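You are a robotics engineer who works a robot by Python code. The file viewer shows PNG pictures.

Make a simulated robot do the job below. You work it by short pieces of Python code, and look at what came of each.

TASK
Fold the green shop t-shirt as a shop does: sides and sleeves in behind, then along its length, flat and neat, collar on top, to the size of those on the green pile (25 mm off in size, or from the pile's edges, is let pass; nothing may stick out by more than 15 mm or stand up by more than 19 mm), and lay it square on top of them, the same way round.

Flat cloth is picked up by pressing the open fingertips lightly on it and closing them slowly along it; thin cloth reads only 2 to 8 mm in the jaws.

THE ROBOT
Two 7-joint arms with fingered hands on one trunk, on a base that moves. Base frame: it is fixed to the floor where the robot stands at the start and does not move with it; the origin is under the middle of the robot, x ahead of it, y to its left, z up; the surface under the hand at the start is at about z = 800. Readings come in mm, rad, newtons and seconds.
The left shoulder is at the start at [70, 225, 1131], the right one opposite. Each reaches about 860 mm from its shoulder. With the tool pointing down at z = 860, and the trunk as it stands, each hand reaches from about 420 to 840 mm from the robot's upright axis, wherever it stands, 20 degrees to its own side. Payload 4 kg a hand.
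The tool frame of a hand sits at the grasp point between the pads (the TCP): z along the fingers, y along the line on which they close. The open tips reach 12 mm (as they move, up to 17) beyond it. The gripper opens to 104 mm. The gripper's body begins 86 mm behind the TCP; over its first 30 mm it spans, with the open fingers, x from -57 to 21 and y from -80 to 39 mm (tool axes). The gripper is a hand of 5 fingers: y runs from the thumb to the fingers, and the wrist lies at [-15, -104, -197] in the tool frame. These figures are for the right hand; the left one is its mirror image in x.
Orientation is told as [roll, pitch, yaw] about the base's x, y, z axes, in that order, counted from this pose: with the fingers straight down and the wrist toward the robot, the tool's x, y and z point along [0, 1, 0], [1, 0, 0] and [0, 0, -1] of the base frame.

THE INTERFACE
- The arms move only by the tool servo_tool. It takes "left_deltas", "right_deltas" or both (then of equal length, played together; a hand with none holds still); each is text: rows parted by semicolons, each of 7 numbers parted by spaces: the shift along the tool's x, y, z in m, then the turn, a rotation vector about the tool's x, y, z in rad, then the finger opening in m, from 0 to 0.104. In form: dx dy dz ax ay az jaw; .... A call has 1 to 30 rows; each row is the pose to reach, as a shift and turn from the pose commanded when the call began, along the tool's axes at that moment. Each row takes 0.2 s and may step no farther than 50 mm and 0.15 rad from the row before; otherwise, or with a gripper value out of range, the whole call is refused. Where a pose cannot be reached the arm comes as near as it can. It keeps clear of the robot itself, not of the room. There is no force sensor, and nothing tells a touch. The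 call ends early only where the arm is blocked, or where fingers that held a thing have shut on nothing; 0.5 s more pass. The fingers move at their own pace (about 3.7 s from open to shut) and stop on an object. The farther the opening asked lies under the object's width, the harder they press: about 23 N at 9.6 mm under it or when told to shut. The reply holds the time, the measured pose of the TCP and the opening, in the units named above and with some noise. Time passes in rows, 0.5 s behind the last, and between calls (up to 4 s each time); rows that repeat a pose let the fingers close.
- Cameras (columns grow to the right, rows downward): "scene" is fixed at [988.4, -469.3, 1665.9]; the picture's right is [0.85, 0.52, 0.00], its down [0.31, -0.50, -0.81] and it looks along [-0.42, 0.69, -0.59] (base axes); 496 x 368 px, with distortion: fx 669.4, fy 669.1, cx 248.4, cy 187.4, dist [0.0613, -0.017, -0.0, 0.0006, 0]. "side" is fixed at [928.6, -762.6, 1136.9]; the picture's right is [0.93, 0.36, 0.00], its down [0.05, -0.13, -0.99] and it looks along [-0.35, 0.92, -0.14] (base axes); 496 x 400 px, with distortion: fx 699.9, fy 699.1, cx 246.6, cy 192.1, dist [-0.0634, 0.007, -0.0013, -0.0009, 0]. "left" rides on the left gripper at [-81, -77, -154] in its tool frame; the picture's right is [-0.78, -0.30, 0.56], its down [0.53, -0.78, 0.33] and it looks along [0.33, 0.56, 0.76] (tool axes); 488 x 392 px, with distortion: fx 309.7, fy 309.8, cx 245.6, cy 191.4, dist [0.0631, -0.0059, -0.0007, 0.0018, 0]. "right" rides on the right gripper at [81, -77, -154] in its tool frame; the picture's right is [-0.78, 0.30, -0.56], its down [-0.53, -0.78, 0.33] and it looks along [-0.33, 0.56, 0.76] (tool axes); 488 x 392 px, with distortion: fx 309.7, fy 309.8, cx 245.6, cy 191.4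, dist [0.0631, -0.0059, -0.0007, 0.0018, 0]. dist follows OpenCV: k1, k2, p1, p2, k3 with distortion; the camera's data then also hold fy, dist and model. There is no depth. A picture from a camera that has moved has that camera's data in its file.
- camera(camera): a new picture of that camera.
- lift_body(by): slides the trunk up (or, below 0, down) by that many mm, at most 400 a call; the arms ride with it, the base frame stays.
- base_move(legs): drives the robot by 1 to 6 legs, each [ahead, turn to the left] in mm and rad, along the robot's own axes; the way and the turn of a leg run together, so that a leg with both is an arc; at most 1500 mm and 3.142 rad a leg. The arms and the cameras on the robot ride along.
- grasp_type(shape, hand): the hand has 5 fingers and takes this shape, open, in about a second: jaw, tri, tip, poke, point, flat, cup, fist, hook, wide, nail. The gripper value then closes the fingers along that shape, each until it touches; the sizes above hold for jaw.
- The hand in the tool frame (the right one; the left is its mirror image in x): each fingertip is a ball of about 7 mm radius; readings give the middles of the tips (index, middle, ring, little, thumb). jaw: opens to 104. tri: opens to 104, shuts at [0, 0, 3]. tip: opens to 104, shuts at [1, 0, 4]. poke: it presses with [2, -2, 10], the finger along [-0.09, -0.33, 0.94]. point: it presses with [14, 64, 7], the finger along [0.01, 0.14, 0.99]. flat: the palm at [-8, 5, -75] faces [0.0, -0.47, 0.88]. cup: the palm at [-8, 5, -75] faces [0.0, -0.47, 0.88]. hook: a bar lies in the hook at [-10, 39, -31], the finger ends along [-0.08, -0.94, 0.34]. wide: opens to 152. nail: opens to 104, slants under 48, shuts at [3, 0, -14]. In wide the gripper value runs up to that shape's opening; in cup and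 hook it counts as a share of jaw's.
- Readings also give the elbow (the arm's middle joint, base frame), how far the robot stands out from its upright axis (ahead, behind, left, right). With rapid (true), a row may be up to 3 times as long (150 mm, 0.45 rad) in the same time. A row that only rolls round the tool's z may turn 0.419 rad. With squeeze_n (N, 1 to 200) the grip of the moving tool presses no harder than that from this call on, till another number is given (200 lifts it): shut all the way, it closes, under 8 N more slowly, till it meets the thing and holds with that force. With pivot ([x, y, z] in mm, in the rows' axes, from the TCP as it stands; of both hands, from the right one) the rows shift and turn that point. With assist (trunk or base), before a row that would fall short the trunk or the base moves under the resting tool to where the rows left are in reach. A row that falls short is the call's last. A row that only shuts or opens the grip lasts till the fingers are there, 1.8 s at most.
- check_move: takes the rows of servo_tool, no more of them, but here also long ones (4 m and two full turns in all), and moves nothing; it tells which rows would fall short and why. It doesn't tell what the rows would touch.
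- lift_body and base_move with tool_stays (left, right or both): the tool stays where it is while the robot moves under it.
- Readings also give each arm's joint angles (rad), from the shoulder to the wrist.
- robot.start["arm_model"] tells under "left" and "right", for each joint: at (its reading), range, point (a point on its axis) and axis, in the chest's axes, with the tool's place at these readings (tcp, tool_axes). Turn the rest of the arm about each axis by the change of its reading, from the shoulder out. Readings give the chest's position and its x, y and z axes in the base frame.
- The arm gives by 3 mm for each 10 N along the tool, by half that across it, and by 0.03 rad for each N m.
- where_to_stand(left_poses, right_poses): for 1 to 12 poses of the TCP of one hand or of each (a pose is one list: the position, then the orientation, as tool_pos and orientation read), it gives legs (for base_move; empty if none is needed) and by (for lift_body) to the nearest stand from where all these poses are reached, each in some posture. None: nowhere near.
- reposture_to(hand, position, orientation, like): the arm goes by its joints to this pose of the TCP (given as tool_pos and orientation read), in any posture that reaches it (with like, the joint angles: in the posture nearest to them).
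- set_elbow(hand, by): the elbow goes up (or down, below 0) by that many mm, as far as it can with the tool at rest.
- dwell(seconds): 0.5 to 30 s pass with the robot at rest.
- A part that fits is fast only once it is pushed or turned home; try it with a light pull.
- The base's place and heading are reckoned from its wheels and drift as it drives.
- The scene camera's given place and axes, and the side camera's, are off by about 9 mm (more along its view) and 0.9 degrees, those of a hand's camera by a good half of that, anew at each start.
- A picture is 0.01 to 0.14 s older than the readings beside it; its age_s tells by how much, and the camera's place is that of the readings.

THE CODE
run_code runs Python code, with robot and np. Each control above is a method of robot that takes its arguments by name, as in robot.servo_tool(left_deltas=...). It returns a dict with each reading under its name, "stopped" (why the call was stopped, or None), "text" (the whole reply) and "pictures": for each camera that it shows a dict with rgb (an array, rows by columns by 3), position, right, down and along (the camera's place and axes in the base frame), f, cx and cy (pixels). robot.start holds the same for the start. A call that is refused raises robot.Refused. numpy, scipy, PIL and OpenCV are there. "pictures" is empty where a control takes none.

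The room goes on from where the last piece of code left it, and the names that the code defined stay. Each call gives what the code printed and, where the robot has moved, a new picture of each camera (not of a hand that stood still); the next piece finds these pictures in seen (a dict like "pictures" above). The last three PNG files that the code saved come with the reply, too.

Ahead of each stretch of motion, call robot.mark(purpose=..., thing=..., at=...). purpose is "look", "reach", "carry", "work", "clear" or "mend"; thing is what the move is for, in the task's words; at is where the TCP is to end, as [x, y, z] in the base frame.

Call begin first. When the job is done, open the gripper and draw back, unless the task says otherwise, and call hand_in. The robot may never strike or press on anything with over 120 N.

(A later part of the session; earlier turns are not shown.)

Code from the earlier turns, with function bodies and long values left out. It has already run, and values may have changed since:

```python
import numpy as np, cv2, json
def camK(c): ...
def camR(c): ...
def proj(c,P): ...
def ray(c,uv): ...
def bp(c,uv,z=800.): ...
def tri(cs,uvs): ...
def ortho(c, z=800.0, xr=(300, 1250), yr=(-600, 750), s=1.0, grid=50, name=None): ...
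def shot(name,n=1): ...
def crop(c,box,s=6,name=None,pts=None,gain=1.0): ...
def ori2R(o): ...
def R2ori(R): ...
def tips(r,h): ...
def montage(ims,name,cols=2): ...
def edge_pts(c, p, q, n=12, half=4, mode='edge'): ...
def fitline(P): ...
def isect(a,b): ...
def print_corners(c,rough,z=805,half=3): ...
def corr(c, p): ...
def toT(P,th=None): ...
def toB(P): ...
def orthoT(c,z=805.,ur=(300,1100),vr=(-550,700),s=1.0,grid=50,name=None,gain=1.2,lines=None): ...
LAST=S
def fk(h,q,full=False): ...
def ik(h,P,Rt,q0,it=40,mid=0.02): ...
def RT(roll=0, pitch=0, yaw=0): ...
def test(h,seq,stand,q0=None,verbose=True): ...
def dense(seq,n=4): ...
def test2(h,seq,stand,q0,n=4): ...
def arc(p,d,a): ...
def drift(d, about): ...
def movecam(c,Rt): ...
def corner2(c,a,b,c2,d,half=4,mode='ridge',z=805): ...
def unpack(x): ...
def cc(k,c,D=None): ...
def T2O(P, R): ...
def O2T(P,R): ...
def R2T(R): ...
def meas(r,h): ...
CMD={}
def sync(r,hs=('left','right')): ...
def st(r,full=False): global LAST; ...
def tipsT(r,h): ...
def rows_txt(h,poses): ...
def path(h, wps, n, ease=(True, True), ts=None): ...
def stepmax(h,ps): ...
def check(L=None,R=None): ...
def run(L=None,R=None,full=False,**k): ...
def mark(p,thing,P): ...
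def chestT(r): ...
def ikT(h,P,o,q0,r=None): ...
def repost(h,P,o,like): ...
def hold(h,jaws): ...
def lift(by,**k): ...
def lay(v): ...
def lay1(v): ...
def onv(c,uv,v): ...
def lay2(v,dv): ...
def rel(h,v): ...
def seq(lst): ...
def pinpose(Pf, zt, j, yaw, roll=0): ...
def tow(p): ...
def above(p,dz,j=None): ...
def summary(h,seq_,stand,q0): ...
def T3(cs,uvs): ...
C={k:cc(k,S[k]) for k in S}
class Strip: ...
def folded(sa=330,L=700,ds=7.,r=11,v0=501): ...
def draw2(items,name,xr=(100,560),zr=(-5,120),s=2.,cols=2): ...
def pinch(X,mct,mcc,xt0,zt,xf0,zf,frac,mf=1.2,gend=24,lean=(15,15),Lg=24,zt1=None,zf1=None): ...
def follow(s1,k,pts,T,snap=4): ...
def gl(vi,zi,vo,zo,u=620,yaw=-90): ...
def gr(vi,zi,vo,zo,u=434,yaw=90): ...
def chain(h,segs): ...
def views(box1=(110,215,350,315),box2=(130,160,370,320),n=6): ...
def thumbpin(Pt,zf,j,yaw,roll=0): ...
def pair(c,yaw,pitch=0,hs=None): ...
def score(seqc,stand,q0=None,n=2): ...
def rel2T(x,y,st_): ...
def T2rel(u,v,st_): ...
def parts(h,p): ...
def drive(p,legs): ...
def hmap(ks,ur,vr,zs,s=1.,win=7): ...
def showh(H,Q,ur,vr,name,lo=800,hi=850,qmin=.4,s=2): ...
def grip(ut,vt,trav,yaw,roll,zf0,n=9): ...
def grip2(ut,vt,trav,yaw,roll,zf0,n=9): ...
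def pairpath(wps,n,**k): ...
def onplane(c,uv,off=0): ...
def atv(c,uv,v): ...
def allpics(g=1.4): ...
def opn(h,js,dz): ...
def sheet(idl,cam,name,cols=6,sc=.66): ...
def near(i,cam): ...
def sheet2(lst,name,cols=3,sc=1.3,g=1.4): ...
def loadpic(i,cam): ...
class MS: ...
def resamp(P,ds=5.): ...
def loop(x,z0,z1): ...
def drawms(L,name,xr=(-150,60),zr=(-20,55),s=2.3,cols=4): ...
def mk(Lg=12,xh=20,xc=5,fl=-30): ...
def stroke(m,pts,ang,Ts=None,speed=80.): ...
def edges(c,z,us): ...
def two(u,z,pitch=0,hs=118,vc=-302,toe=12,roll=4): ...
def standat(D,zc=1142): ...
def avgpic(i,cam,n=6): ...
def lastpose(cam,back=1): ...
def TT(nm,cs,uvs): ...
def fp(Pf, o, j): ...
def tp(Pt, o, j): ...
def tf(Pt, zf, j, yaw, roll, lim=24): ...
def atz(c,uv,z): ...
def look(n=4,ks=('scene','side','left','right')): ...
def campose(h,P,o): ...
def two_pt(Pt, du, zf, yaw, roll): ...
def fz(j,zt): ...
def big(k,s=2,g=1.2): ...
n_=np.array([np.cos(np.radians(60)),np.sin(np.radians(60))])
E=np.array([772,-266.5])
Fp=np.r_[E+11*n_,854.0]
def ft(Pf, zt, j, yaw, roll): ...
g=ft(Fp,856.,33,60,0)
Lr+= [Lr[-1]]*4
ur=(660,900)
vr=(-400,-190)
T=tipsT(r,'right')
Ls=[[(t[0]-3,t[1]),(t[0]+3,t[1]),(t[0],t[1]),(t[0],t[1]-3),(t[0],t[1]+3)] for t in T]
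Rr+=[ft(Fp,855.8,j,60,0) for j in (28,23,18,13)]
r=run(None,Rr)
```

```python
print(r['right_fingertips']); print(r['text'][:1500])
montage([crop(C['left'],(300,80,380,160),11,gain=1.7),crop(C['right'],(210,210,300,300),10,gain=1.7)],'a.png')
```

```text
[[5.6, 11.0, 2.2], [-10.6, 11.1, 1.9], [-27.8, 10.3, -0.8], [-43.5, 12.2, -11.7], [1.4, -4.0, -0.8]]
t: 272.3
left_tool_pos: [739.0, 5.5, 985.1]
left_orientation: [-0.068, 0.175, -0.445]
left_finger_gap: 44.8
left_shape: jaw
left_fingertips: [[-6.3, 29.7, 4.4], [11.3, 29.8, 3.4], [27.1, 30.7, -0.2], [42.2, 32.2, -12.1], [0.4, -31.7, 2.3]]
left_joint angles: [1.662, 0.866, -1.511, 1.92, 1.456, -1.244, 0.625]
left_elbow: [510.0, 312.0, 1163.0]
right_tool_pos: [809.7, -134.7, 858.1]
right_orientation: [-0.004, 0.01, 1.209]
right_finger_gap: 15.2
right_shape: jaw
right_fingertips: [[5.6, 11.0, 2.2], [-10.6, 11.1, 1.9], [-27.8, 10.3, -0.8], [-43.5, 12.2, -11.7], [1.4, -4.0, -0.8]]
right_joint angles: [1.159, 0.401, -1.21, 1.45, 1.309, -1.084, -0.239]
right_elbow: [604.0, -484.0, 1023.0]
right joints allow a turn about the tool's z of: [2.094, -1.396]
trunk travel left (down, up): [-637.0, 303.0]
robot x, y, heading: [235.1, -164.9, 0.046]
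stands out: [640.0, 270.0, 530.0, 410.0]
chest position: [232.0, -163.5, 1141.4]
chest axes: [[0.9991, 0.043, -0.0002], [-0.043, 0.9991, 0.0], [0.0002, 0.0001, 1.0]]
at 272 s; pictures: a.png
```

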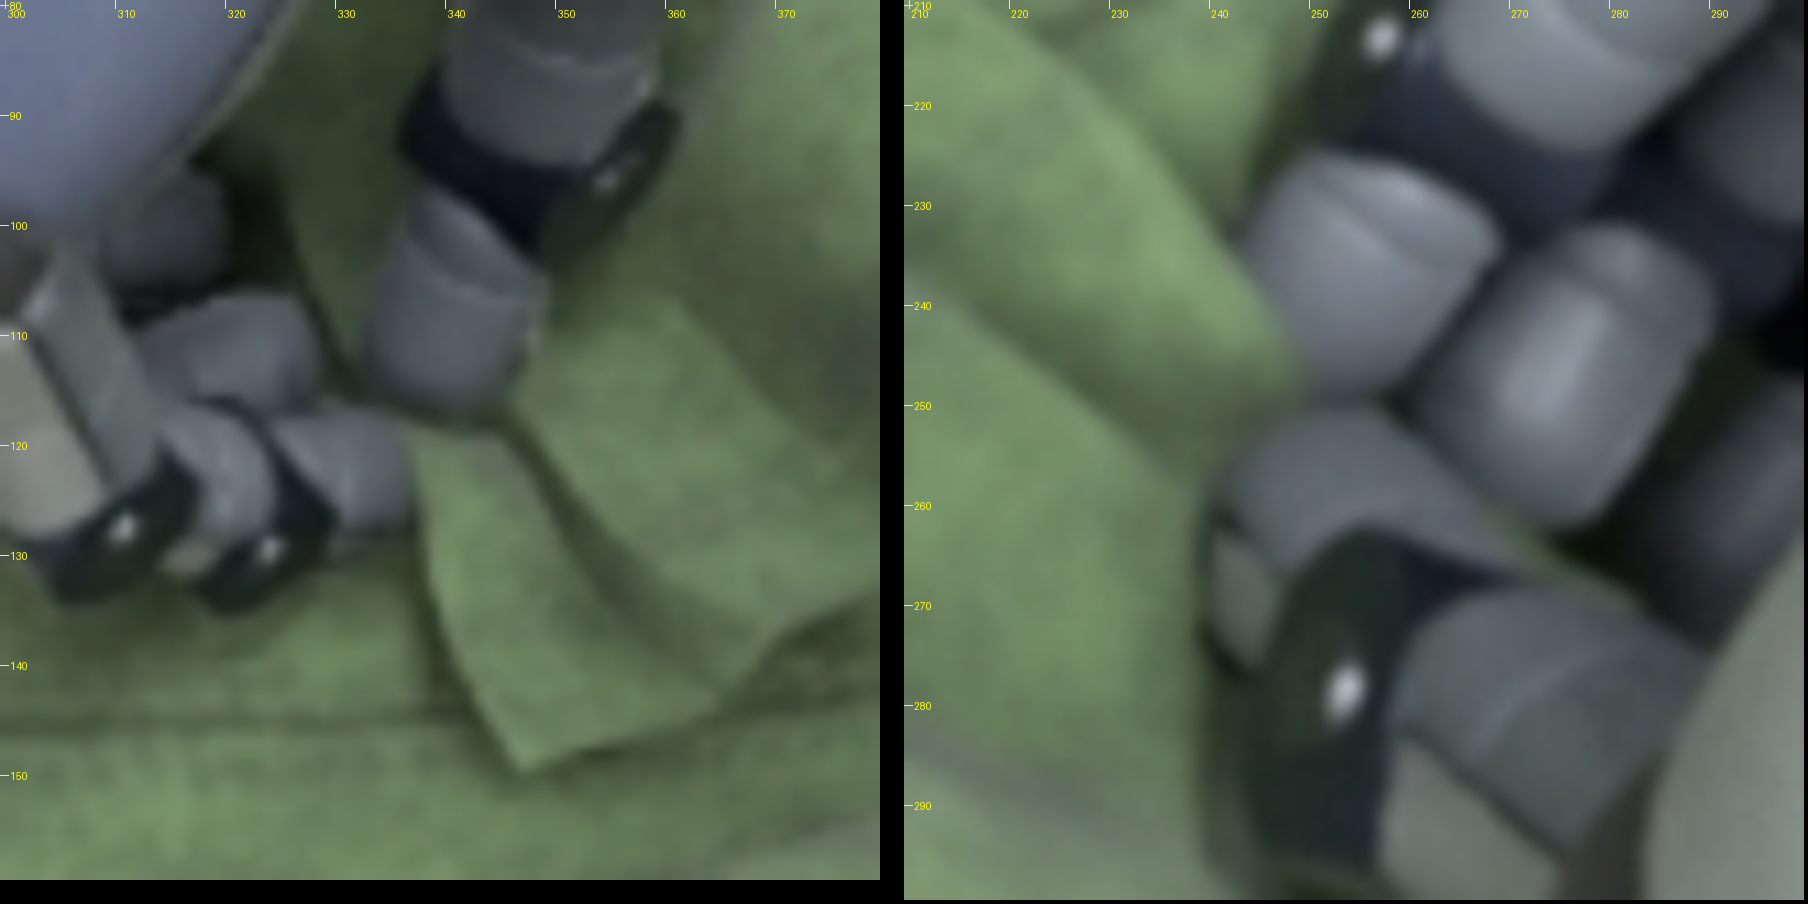

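```python
P,Rm,_=CMD['right']
P2=P+np.r_[2*n_,-0.5]
Rr=[(P2,Rm,0.)]*4
r=run(None,Rr); print(r['right_fingertips'])
Rr=path('right',[(P2+[4,0,18],R2T(Rm),0)],3)
r=run(None,Rr); print(r['right_fingertips'])
look(3,('left','right'))
montage([crop(C['left'],(260,40,420,170),6,gain=1.5),crop(C['right'],(160,180,320,320),6,gain=1.5)],'a.png')
```

```text
t 273.6 stopped None chest [ 196.8 -201.1 1141.4] hd -6.6
  left [ 724.9 -119.   985.1] [ -3.9  -9.9 -35.1] gap 44.8 meas-cmd [-0.1  1.   0.1] q [ 1.66  0.87 -1.51  1.92  1.46 -1.24  0.62]
  right [ 772.1 -267.7  857.7] [-0.2 -0.6 59.7] gap 4.4 meas-cmd [ 0.6 -0.4 -0.2] q [ 1.16  0.4  -1.21  1.44  1.31 -1.08 -0.24]
[[5.5, 9.0, 3.6], [-10.8, 7.9, 2.7], [-28.0, 4.9, 0.6], [-42.4, 7.1, -11.7], [1.4, -5.4, 0.9]]
t 274.8 stopped None chest [ 196.9 -201.1 1141.7] hd -6.6
  left [ 725. -119.  985.] [ -3.9 -10.  -35.1] gap 44.8 meas-cmd [-0.  1. -0.] q [ 1.66  0.87 -1.51  1.92  1.46 -1.24  0.62]
  right [ 775.8 -267.4  875.4] [-0.2 -0.6 59.7] gap 3.3 meas-cmd [ 0.3 -0.1 -0.5] q [ 1.2   0.39 -1.22  1.44  1.34 -1.1  -0.23]
[[5.5, 9.0, 3.6], [-11.3, 6.9, 3.7], [-26.8, 2.6, 0.0], [-43.6, 4.9, -11.7], [-0.2, -3.5, 1.6]]
at 276 s; pictures: scene, right, side, a.png
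```

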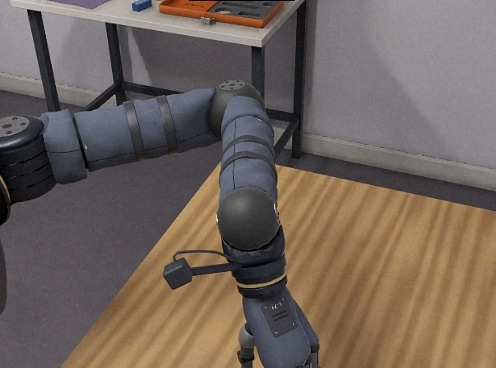

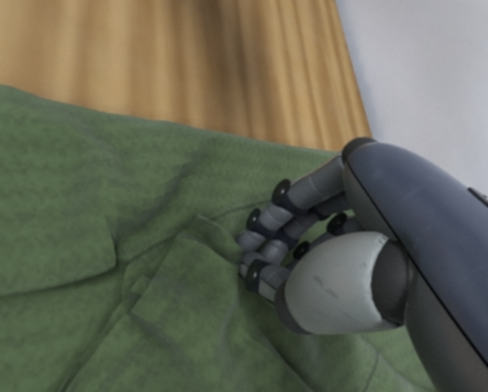

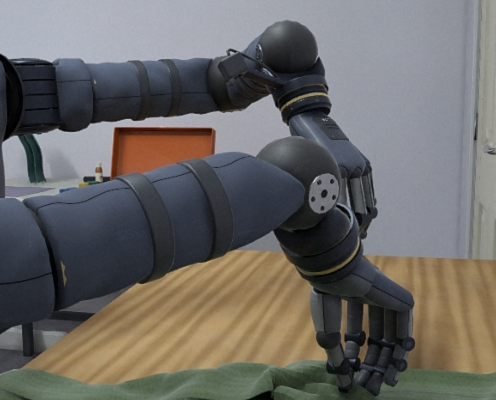

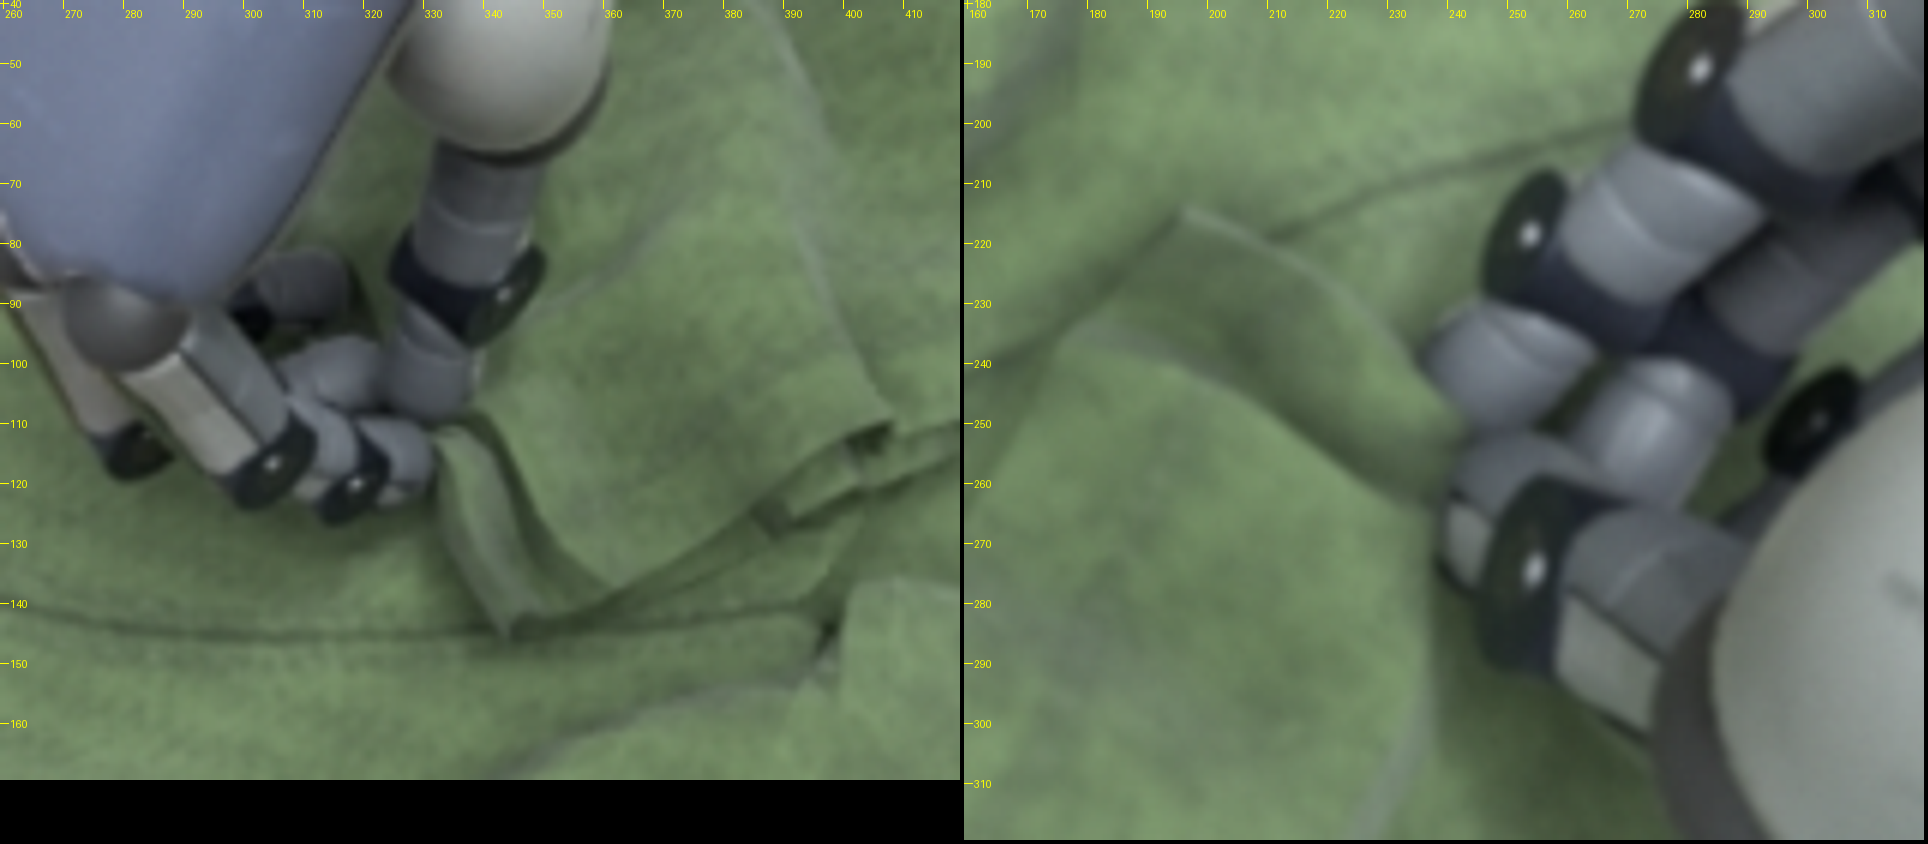

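```python
Rr=path('right',[((810,-262,886),(0,0,48),0),((852,-247,874),(0,0,33),0)],9)
mark('work','right sleeve of the shirt',(852,-247,874))
r=run(None,Rr); print(r['right_fingertips'])
look(3,('left','right'))
montage([big('left'),big('right')],'a.png')
ur=(600,1020);vr=(-480,-140)
montage([orthoT(C['left'],850,ur,vr,2.5,20,None,1.5),orthoT(C['right'],850,ur,vr,2.5,20,None,1.5)],'c.png')
```

```text
t 279.1 stopped None chest [ 196.8 -201.1 1141.7] hd -6.6
  left [ 724.8 -119.1  985.1] [ -3.9  -9.9 -35.1] gap 44.8 meas-cmd [-0.2  0.9  0.1] q [ 1.66  0.87 -1.51  1.92  1.46 -1.24  0.62]
  right [ 852.6 -247.2  873.8] [-0.1  0.3 32.8] gap 3.3 meas-cmd [ 0.6 -0.2 -0.2] q [ 1.24  0.21 -1.24  1.2   1.03 -1.05  0.25]
[[5.5, 9.0, 3.6], [-10.1, 6.8, 2.6], [-26.8, 2.6, 0.0], [-43.6, 4.9, -11.7], [-0.2, -3.5, 1.6]]
at 281 s; pictures: scene, right, side, a.png, c.png
```

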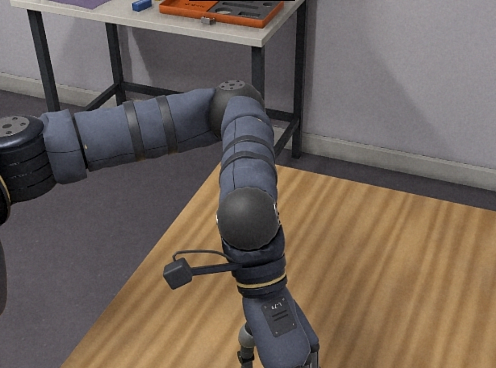

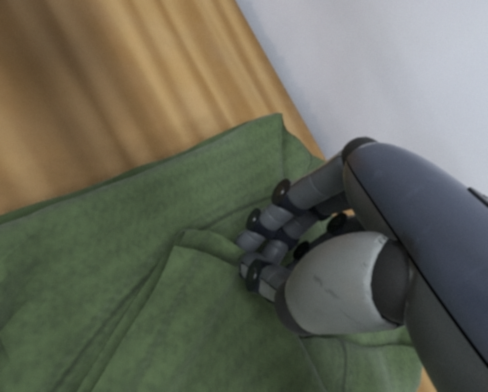

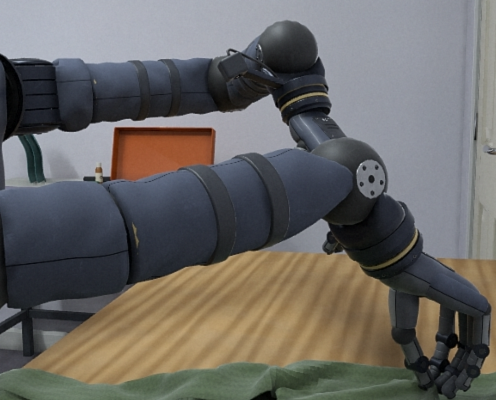

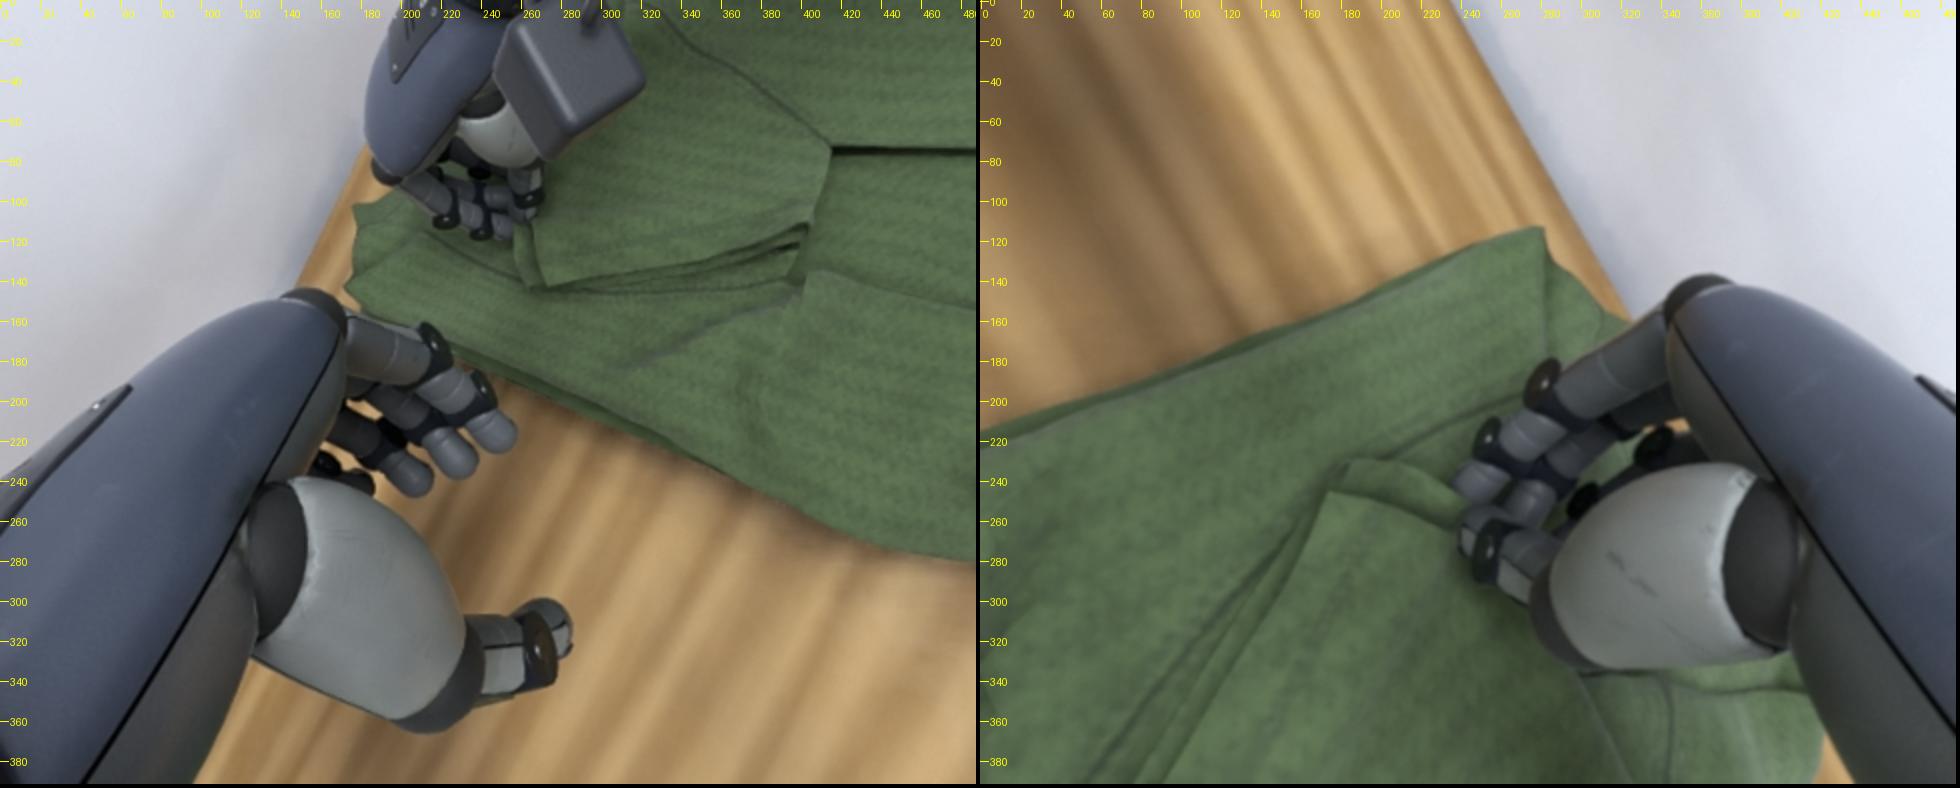

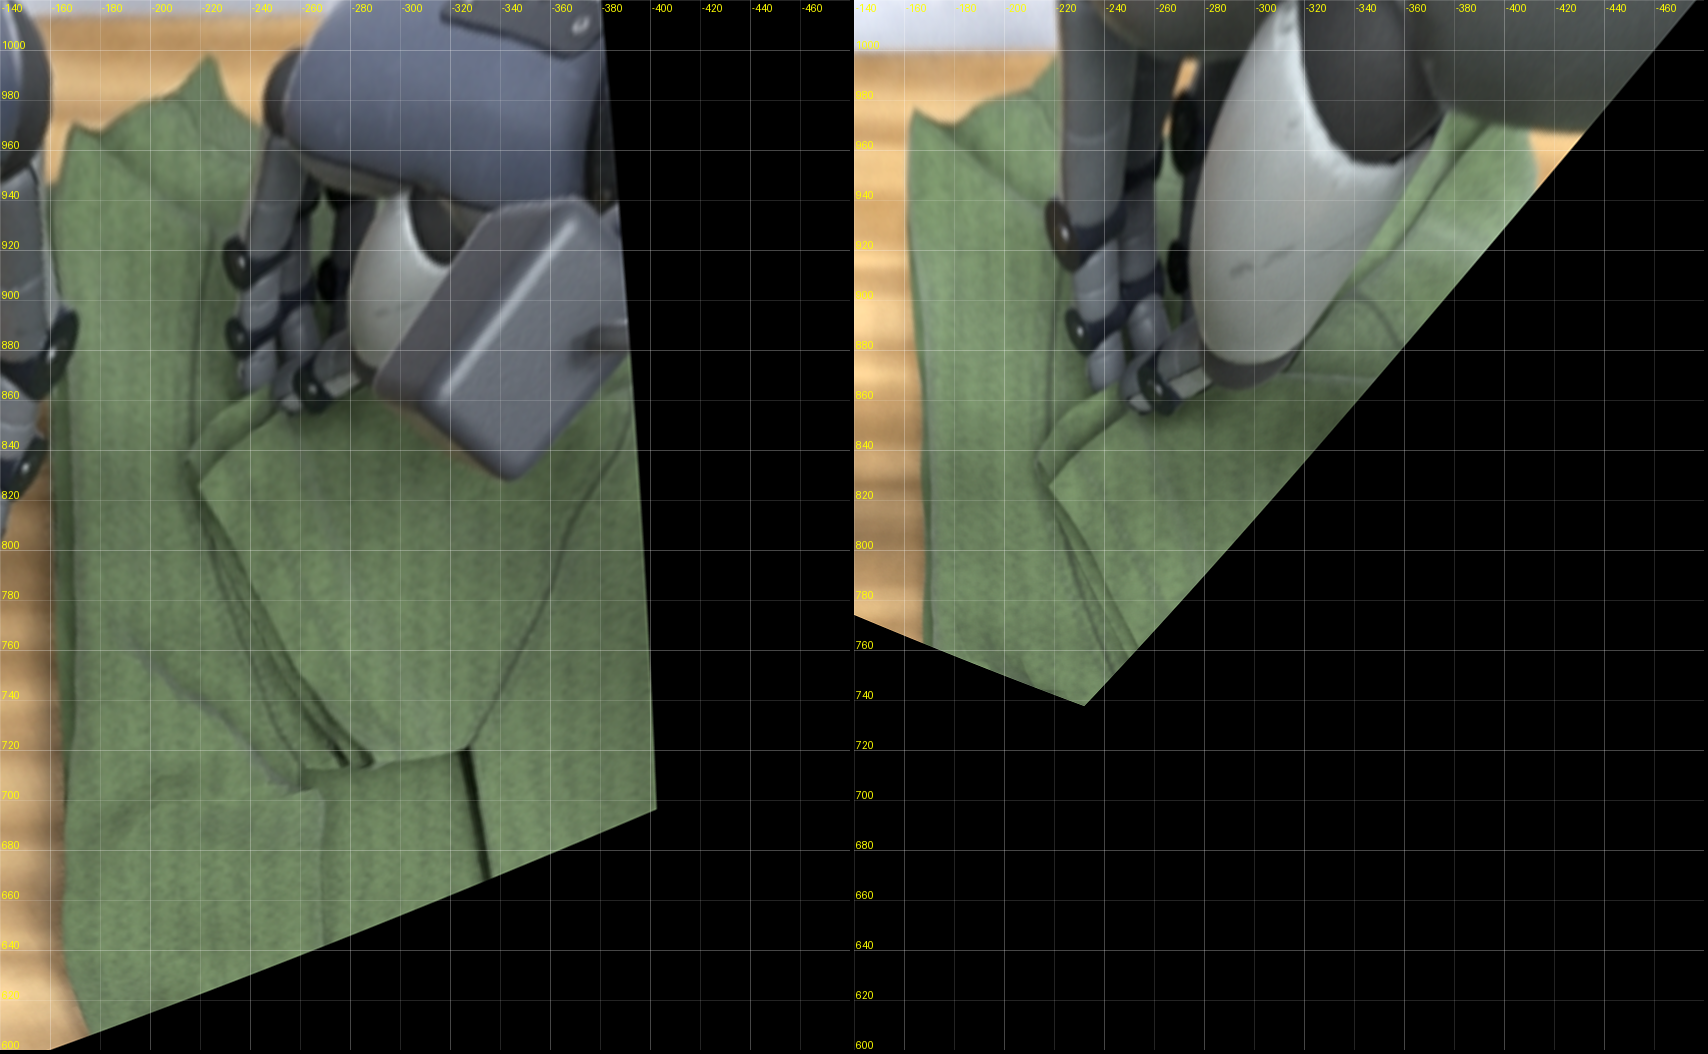

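```python
Pt=np.array([850.,-248.,858.])
seq=path('right',[above(tp(Pt,(0,0,31),0),0)],3)
seq+=[tp(Pt+[0,0,dz],(0,p,31),j) for j,dz,p in ((6,0,2),(12,0,4),(18,1,6),(24,4,7))]
keep=CMD['right']; CMD['right']=list(seq[-1])
seq+=path('right',[((858,-262,900),(0,6,28),34),((835,-375,965),(2,4,8),50)],8)
CMD['right']=keep
mark('clear','right sleeve of the shirt',(835,-375,965))
r=run(None,seq)
look(3,('left','right'))
montage([big('left'),big('right')],'a.png')
ur=(600,1020);vr=(-480,-140)
montage([orthoT(C['left'],850,ur,vr,2.5,20,None,1.5),orthoT(C['right'],850,ur,vr,2.5,20,None,1.5)],'c.png')
```

```text
t 284.5 stopped None chest [ 196.9 -201.3 1141.7] hd -6.6
  left [ 724.9 -119.1  985.1] [ -3.9 -10.  -35.1] gap 44.8 meas-cmd [-0.1  0.9  0.1] q [ 1.66  0.87 -1.51  1.92  1.46 -1.24  0.62]
  right [ 834.9 -376.1  964.9] [2.1 4.3 7.8] gap 49.2 meas-cmd [-0.1 -1.1 -0.1] q [ 1.3   0.53 -1.13  1.57  0.9  -1.27  0.7 ]
at 284 s; pictures: scene, right, side, a.png, c.png
```

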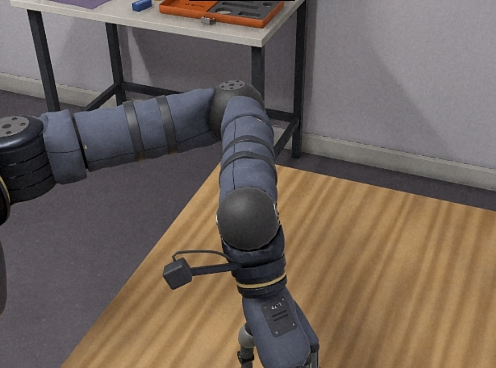

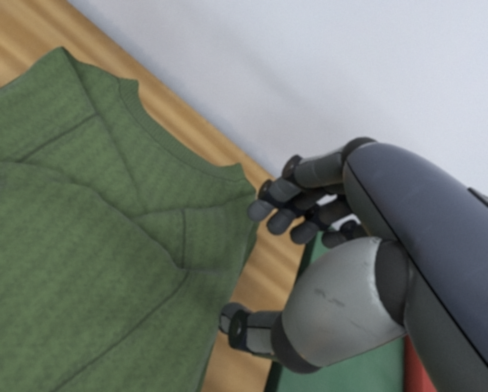

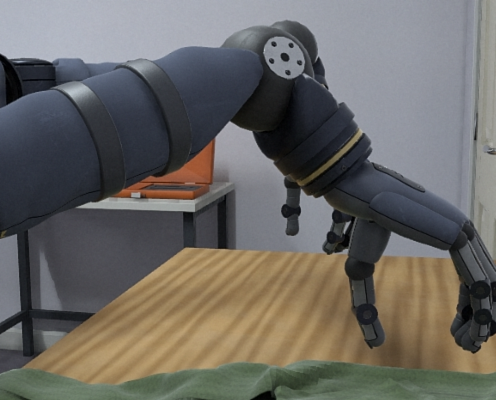

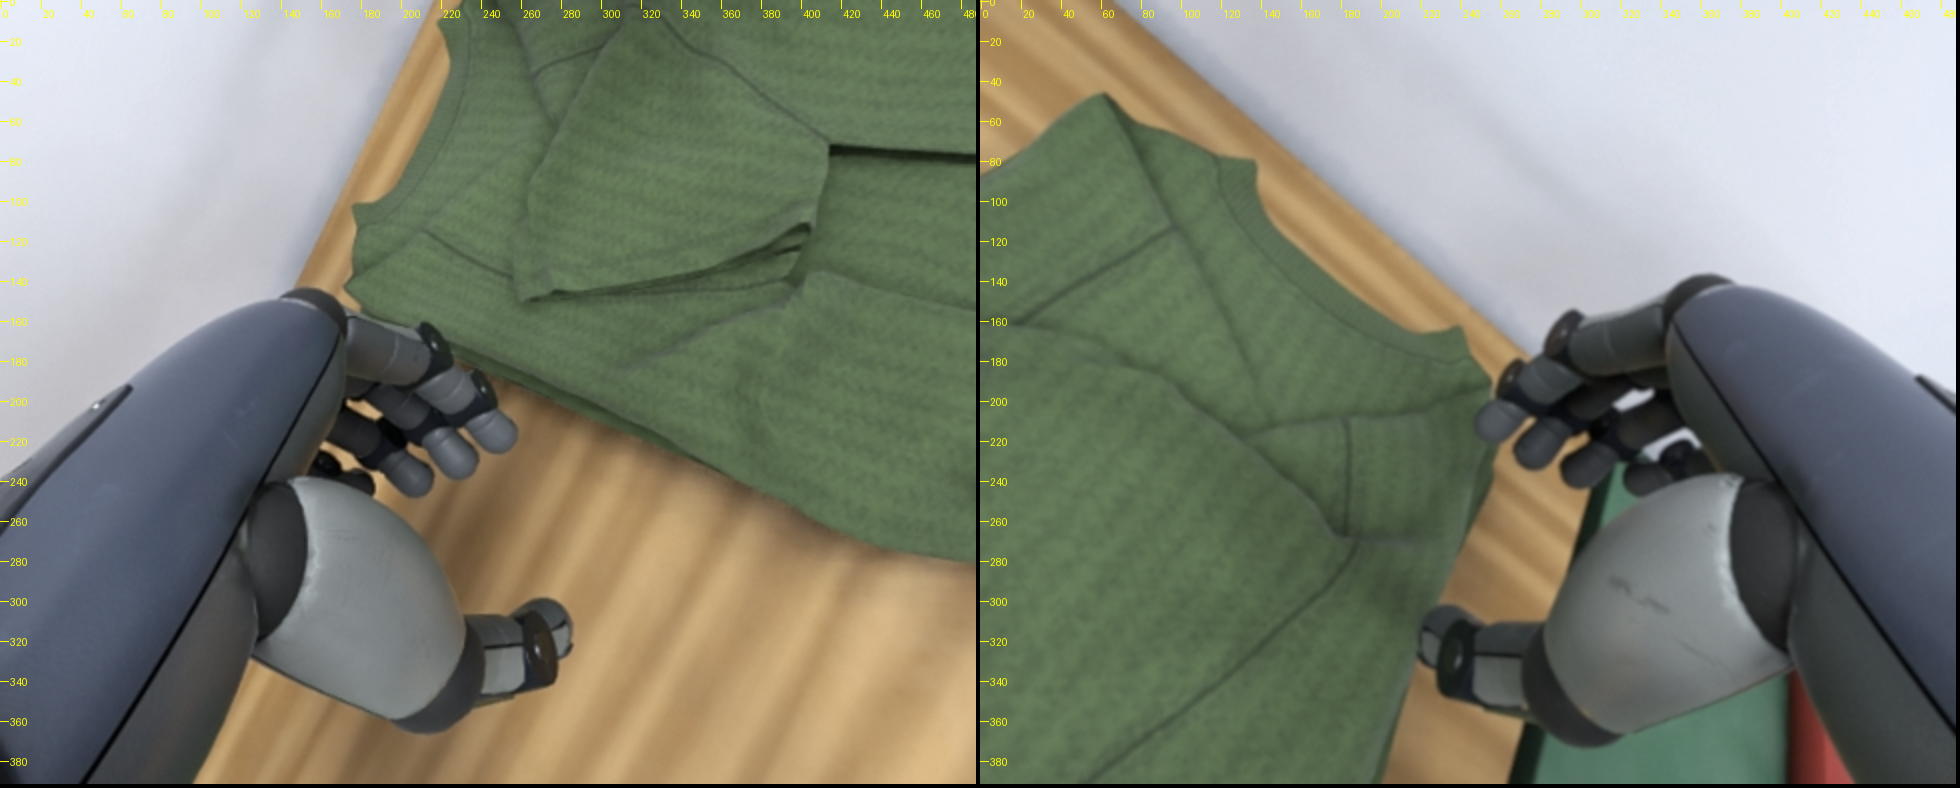

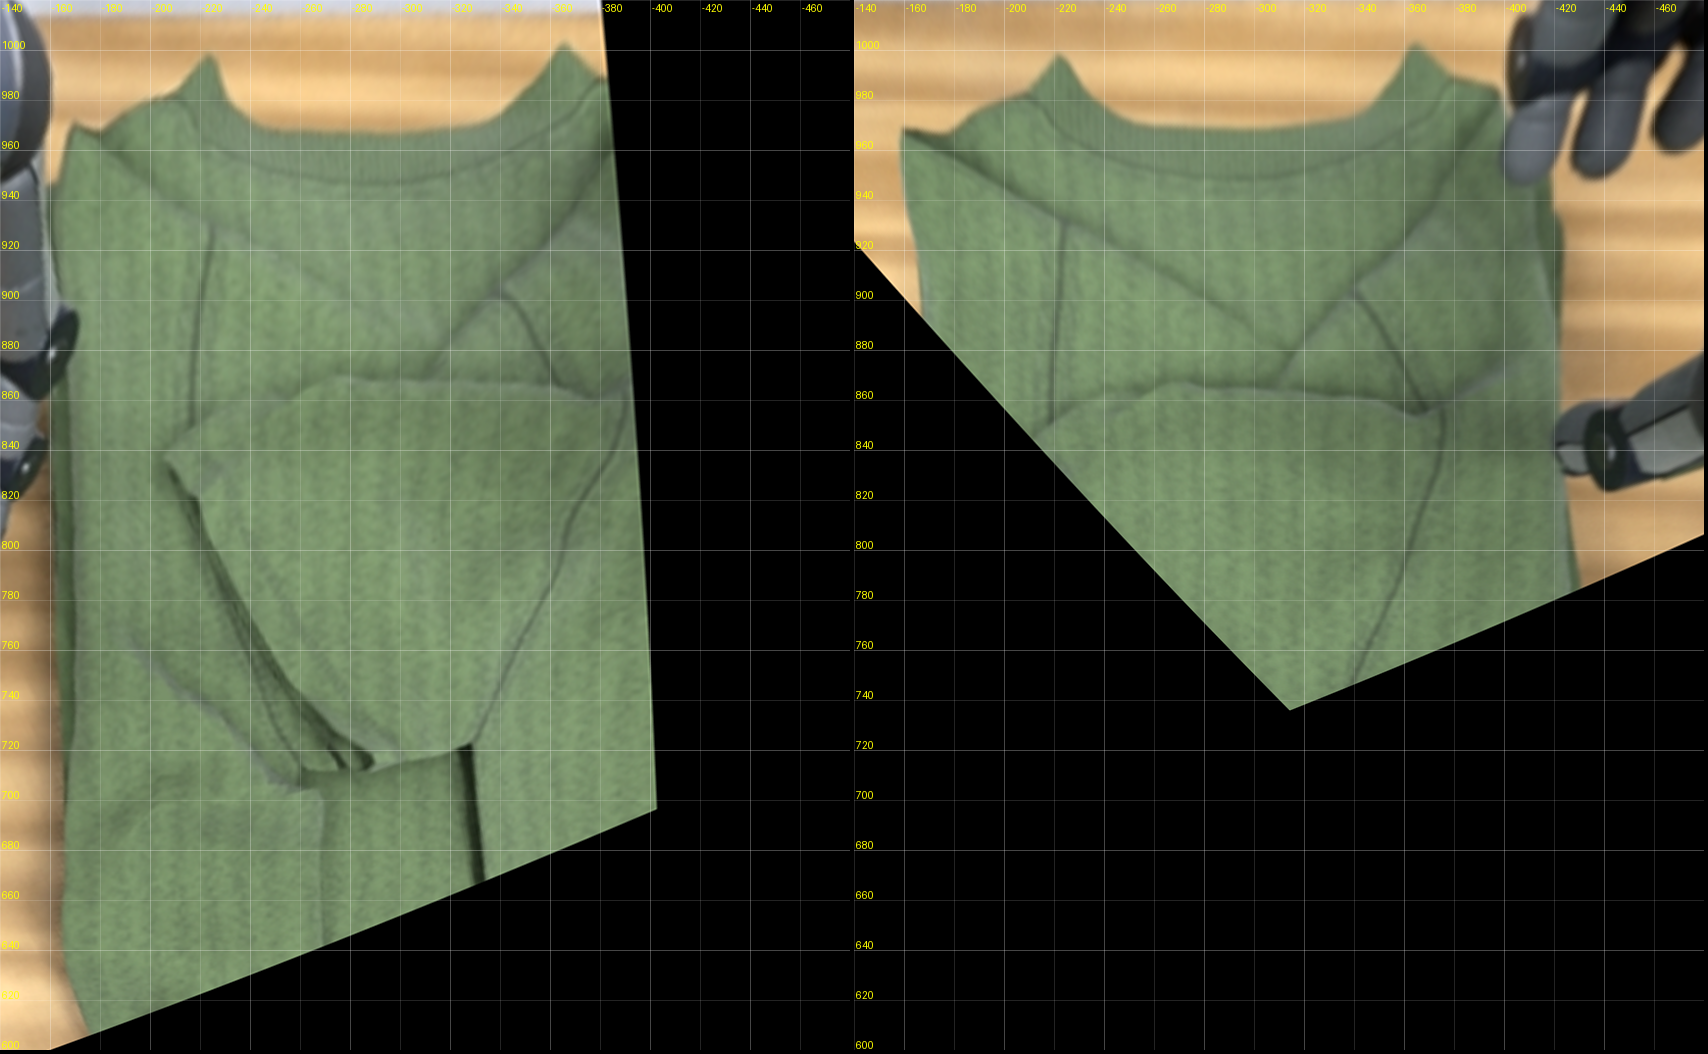

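```python
ur=(780,1010);vr=(-430,-200)
H,Q=hmap(['left','right'],ur,vr,np.arange(835,880,1.),win=5)
I1=showh(H,Q,ur,vr,None,838,875,s=4)
montage([I1,crop(C['right'],(100,150,280,320),5,gain=1.6)],'a.png')
montage([crop(C['left'],(200,0,380,170),6,gain=1.6)],'b.png',1)
```

```text
at 284 s; pictures: a.png, b.png
```

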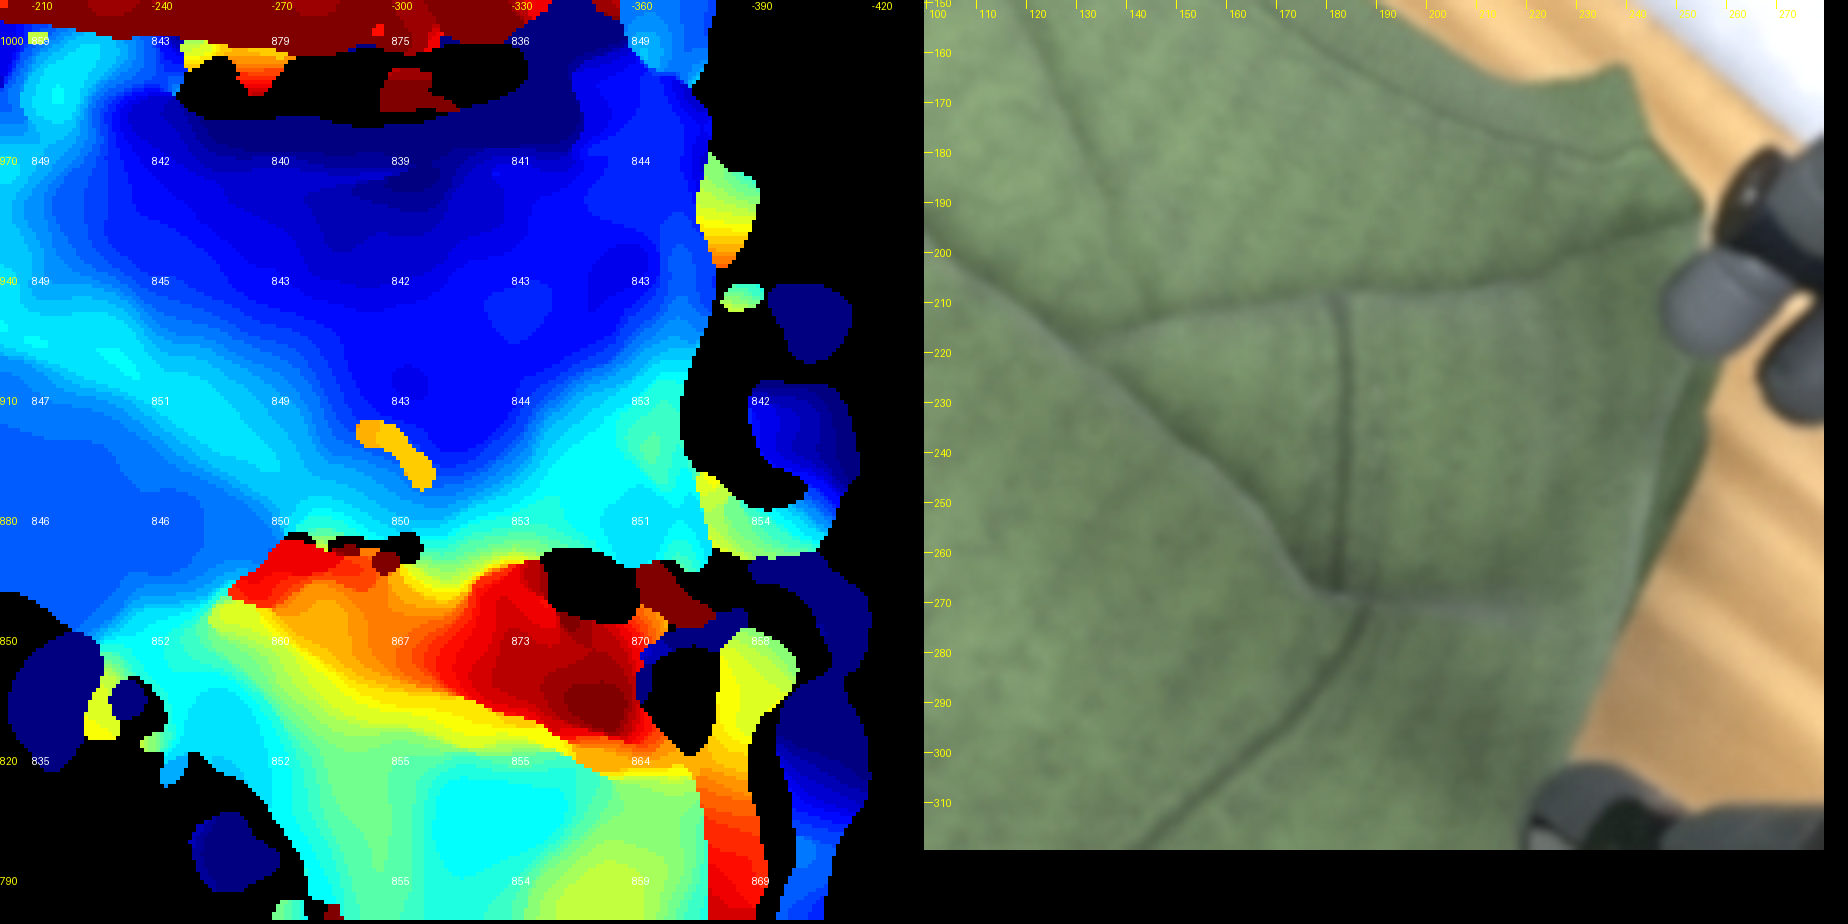

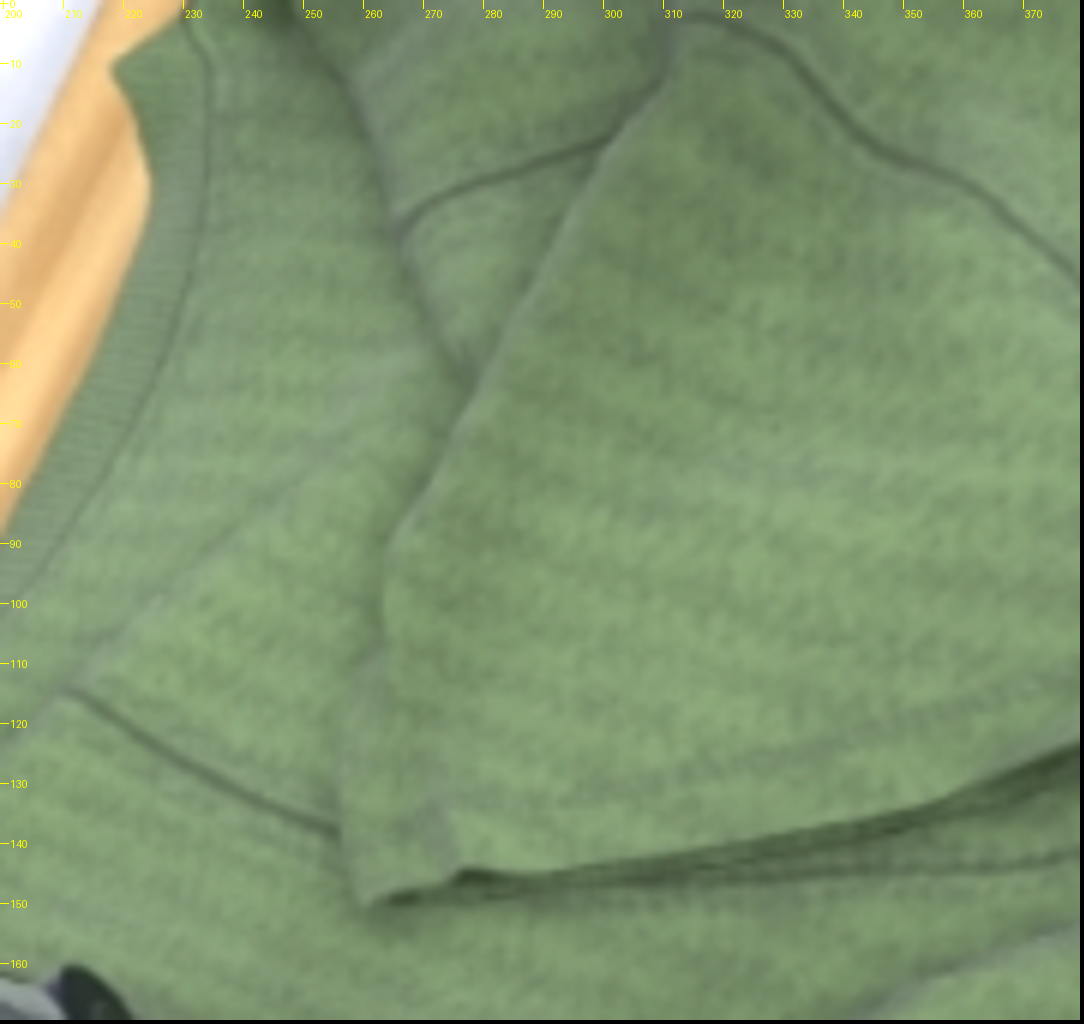

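```python
def mid2(Pm,o,j):  # pose with the middle between index and middle fingertip at Pm (right hand)
    R=RT(*o); return (np.array(Pm,float)-R@[-2.5,j/2+7.5,4.0],R,float(j))
a0=mid2((895,-353,852.3),(0,-7,4),24); print(a0[0], a0[0]+a0[1]@[0,-19.5,2.8])
a0=mid2((897,-354,852.3),(0,-6,4),14); print(a0[0], a0[0]+a0[1]@[0,-14.5,2.8])
a1=mid2((920,-373,852.3),(0,-6,-5),14)
a2=mid2((940,-390,852.3),(0,-4,-13),14)
seq=chain('right',[([above(a0,25,16),above(a0,0)],9,(True,True)),([above(a1,0)],4,(True,True))])
check(None,seq+[a2])
```

```text
[ 876.004 -351.822  858.647] [ 856.356 -353.196  858.244]
[ 882.857 -352.483  857.794] [ 868.18  -353.509  856.525]
right 14 rows, max step 25.4 mm 0.144 rad
every row is in reach
right fingertips at the last pose, as now bent (base frame): [[1014.0, -219.0, 851.0], [1013.0, -236.0, 851.0], [1014.0, -253.0, 855.0], [1015.0, -268.0, 867.0], [949.0, -221.0, 856.0]]
at 284 s; pictures: scene, side
```

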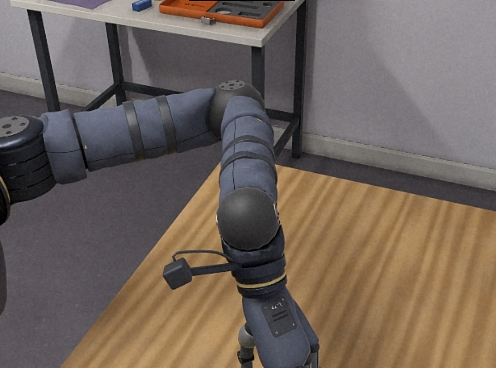

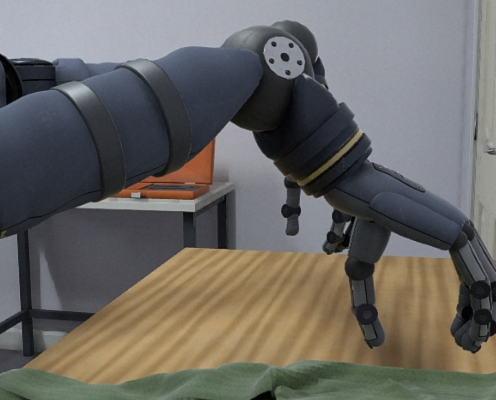

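```python
a0=mid2((898,-355,852.3),(0,-3,2),0)
a1=mid2((921,-374,852.3),(0,-3,-7),0)
a2=mid2((941,-390,852.3),(0,-3,-14),0)
seq=chain('right',[([above(a0,30,8),above(a0,0)],11,(True,True)),([above(a1,0)],4,(True,True))])
mark('work','right shoulder flap of the shirt',a2[0])
r=run(None,seq); print(tipsT(r,'right').round(1))
look(3,('left','right'))
montage([big('left'),big('right')],'a.png')
ur=(760,1020);vr=(-460,-200)
montage([orthoT(C['left'],850,ur,vr,3.5,20,None,1.5),orthoT(C['right'],850,ur,vr,3.5,20,None,1.5)],'c.png')
```

```text
t 287.9 stopped None chest [ 196.9 -201.2 1142. ] hd -6.6
  left [ 724.9 -119.   985.1] [ -3.9  -9.9 -35.1] gap 44.8 meas-cmd [-0.1  1.   0.1] q [ 1.66  0.87 -1.51  1.92  1.45 -1.24  0.62]
  right [ 914.5 -370.9  856.3] [ 0.2 -2.8 -7.1] gap 0.0 meas-cmd [ 0.4 -0.2 -0.4] q [ 1.27  0.2  -1.22  0.94  0.78 -1.16  0.74]
[[ 917.7 -368.5  852.2]
 [ 912.7 -383.4  851.7]
 [ 909.9 -397.2  855.7]
 [ 910.9 -413.9  868.1]
 [ 910.  -373.9  852.9]]
at 288 s; pictures: scene, right, side, a.png, c.png
```

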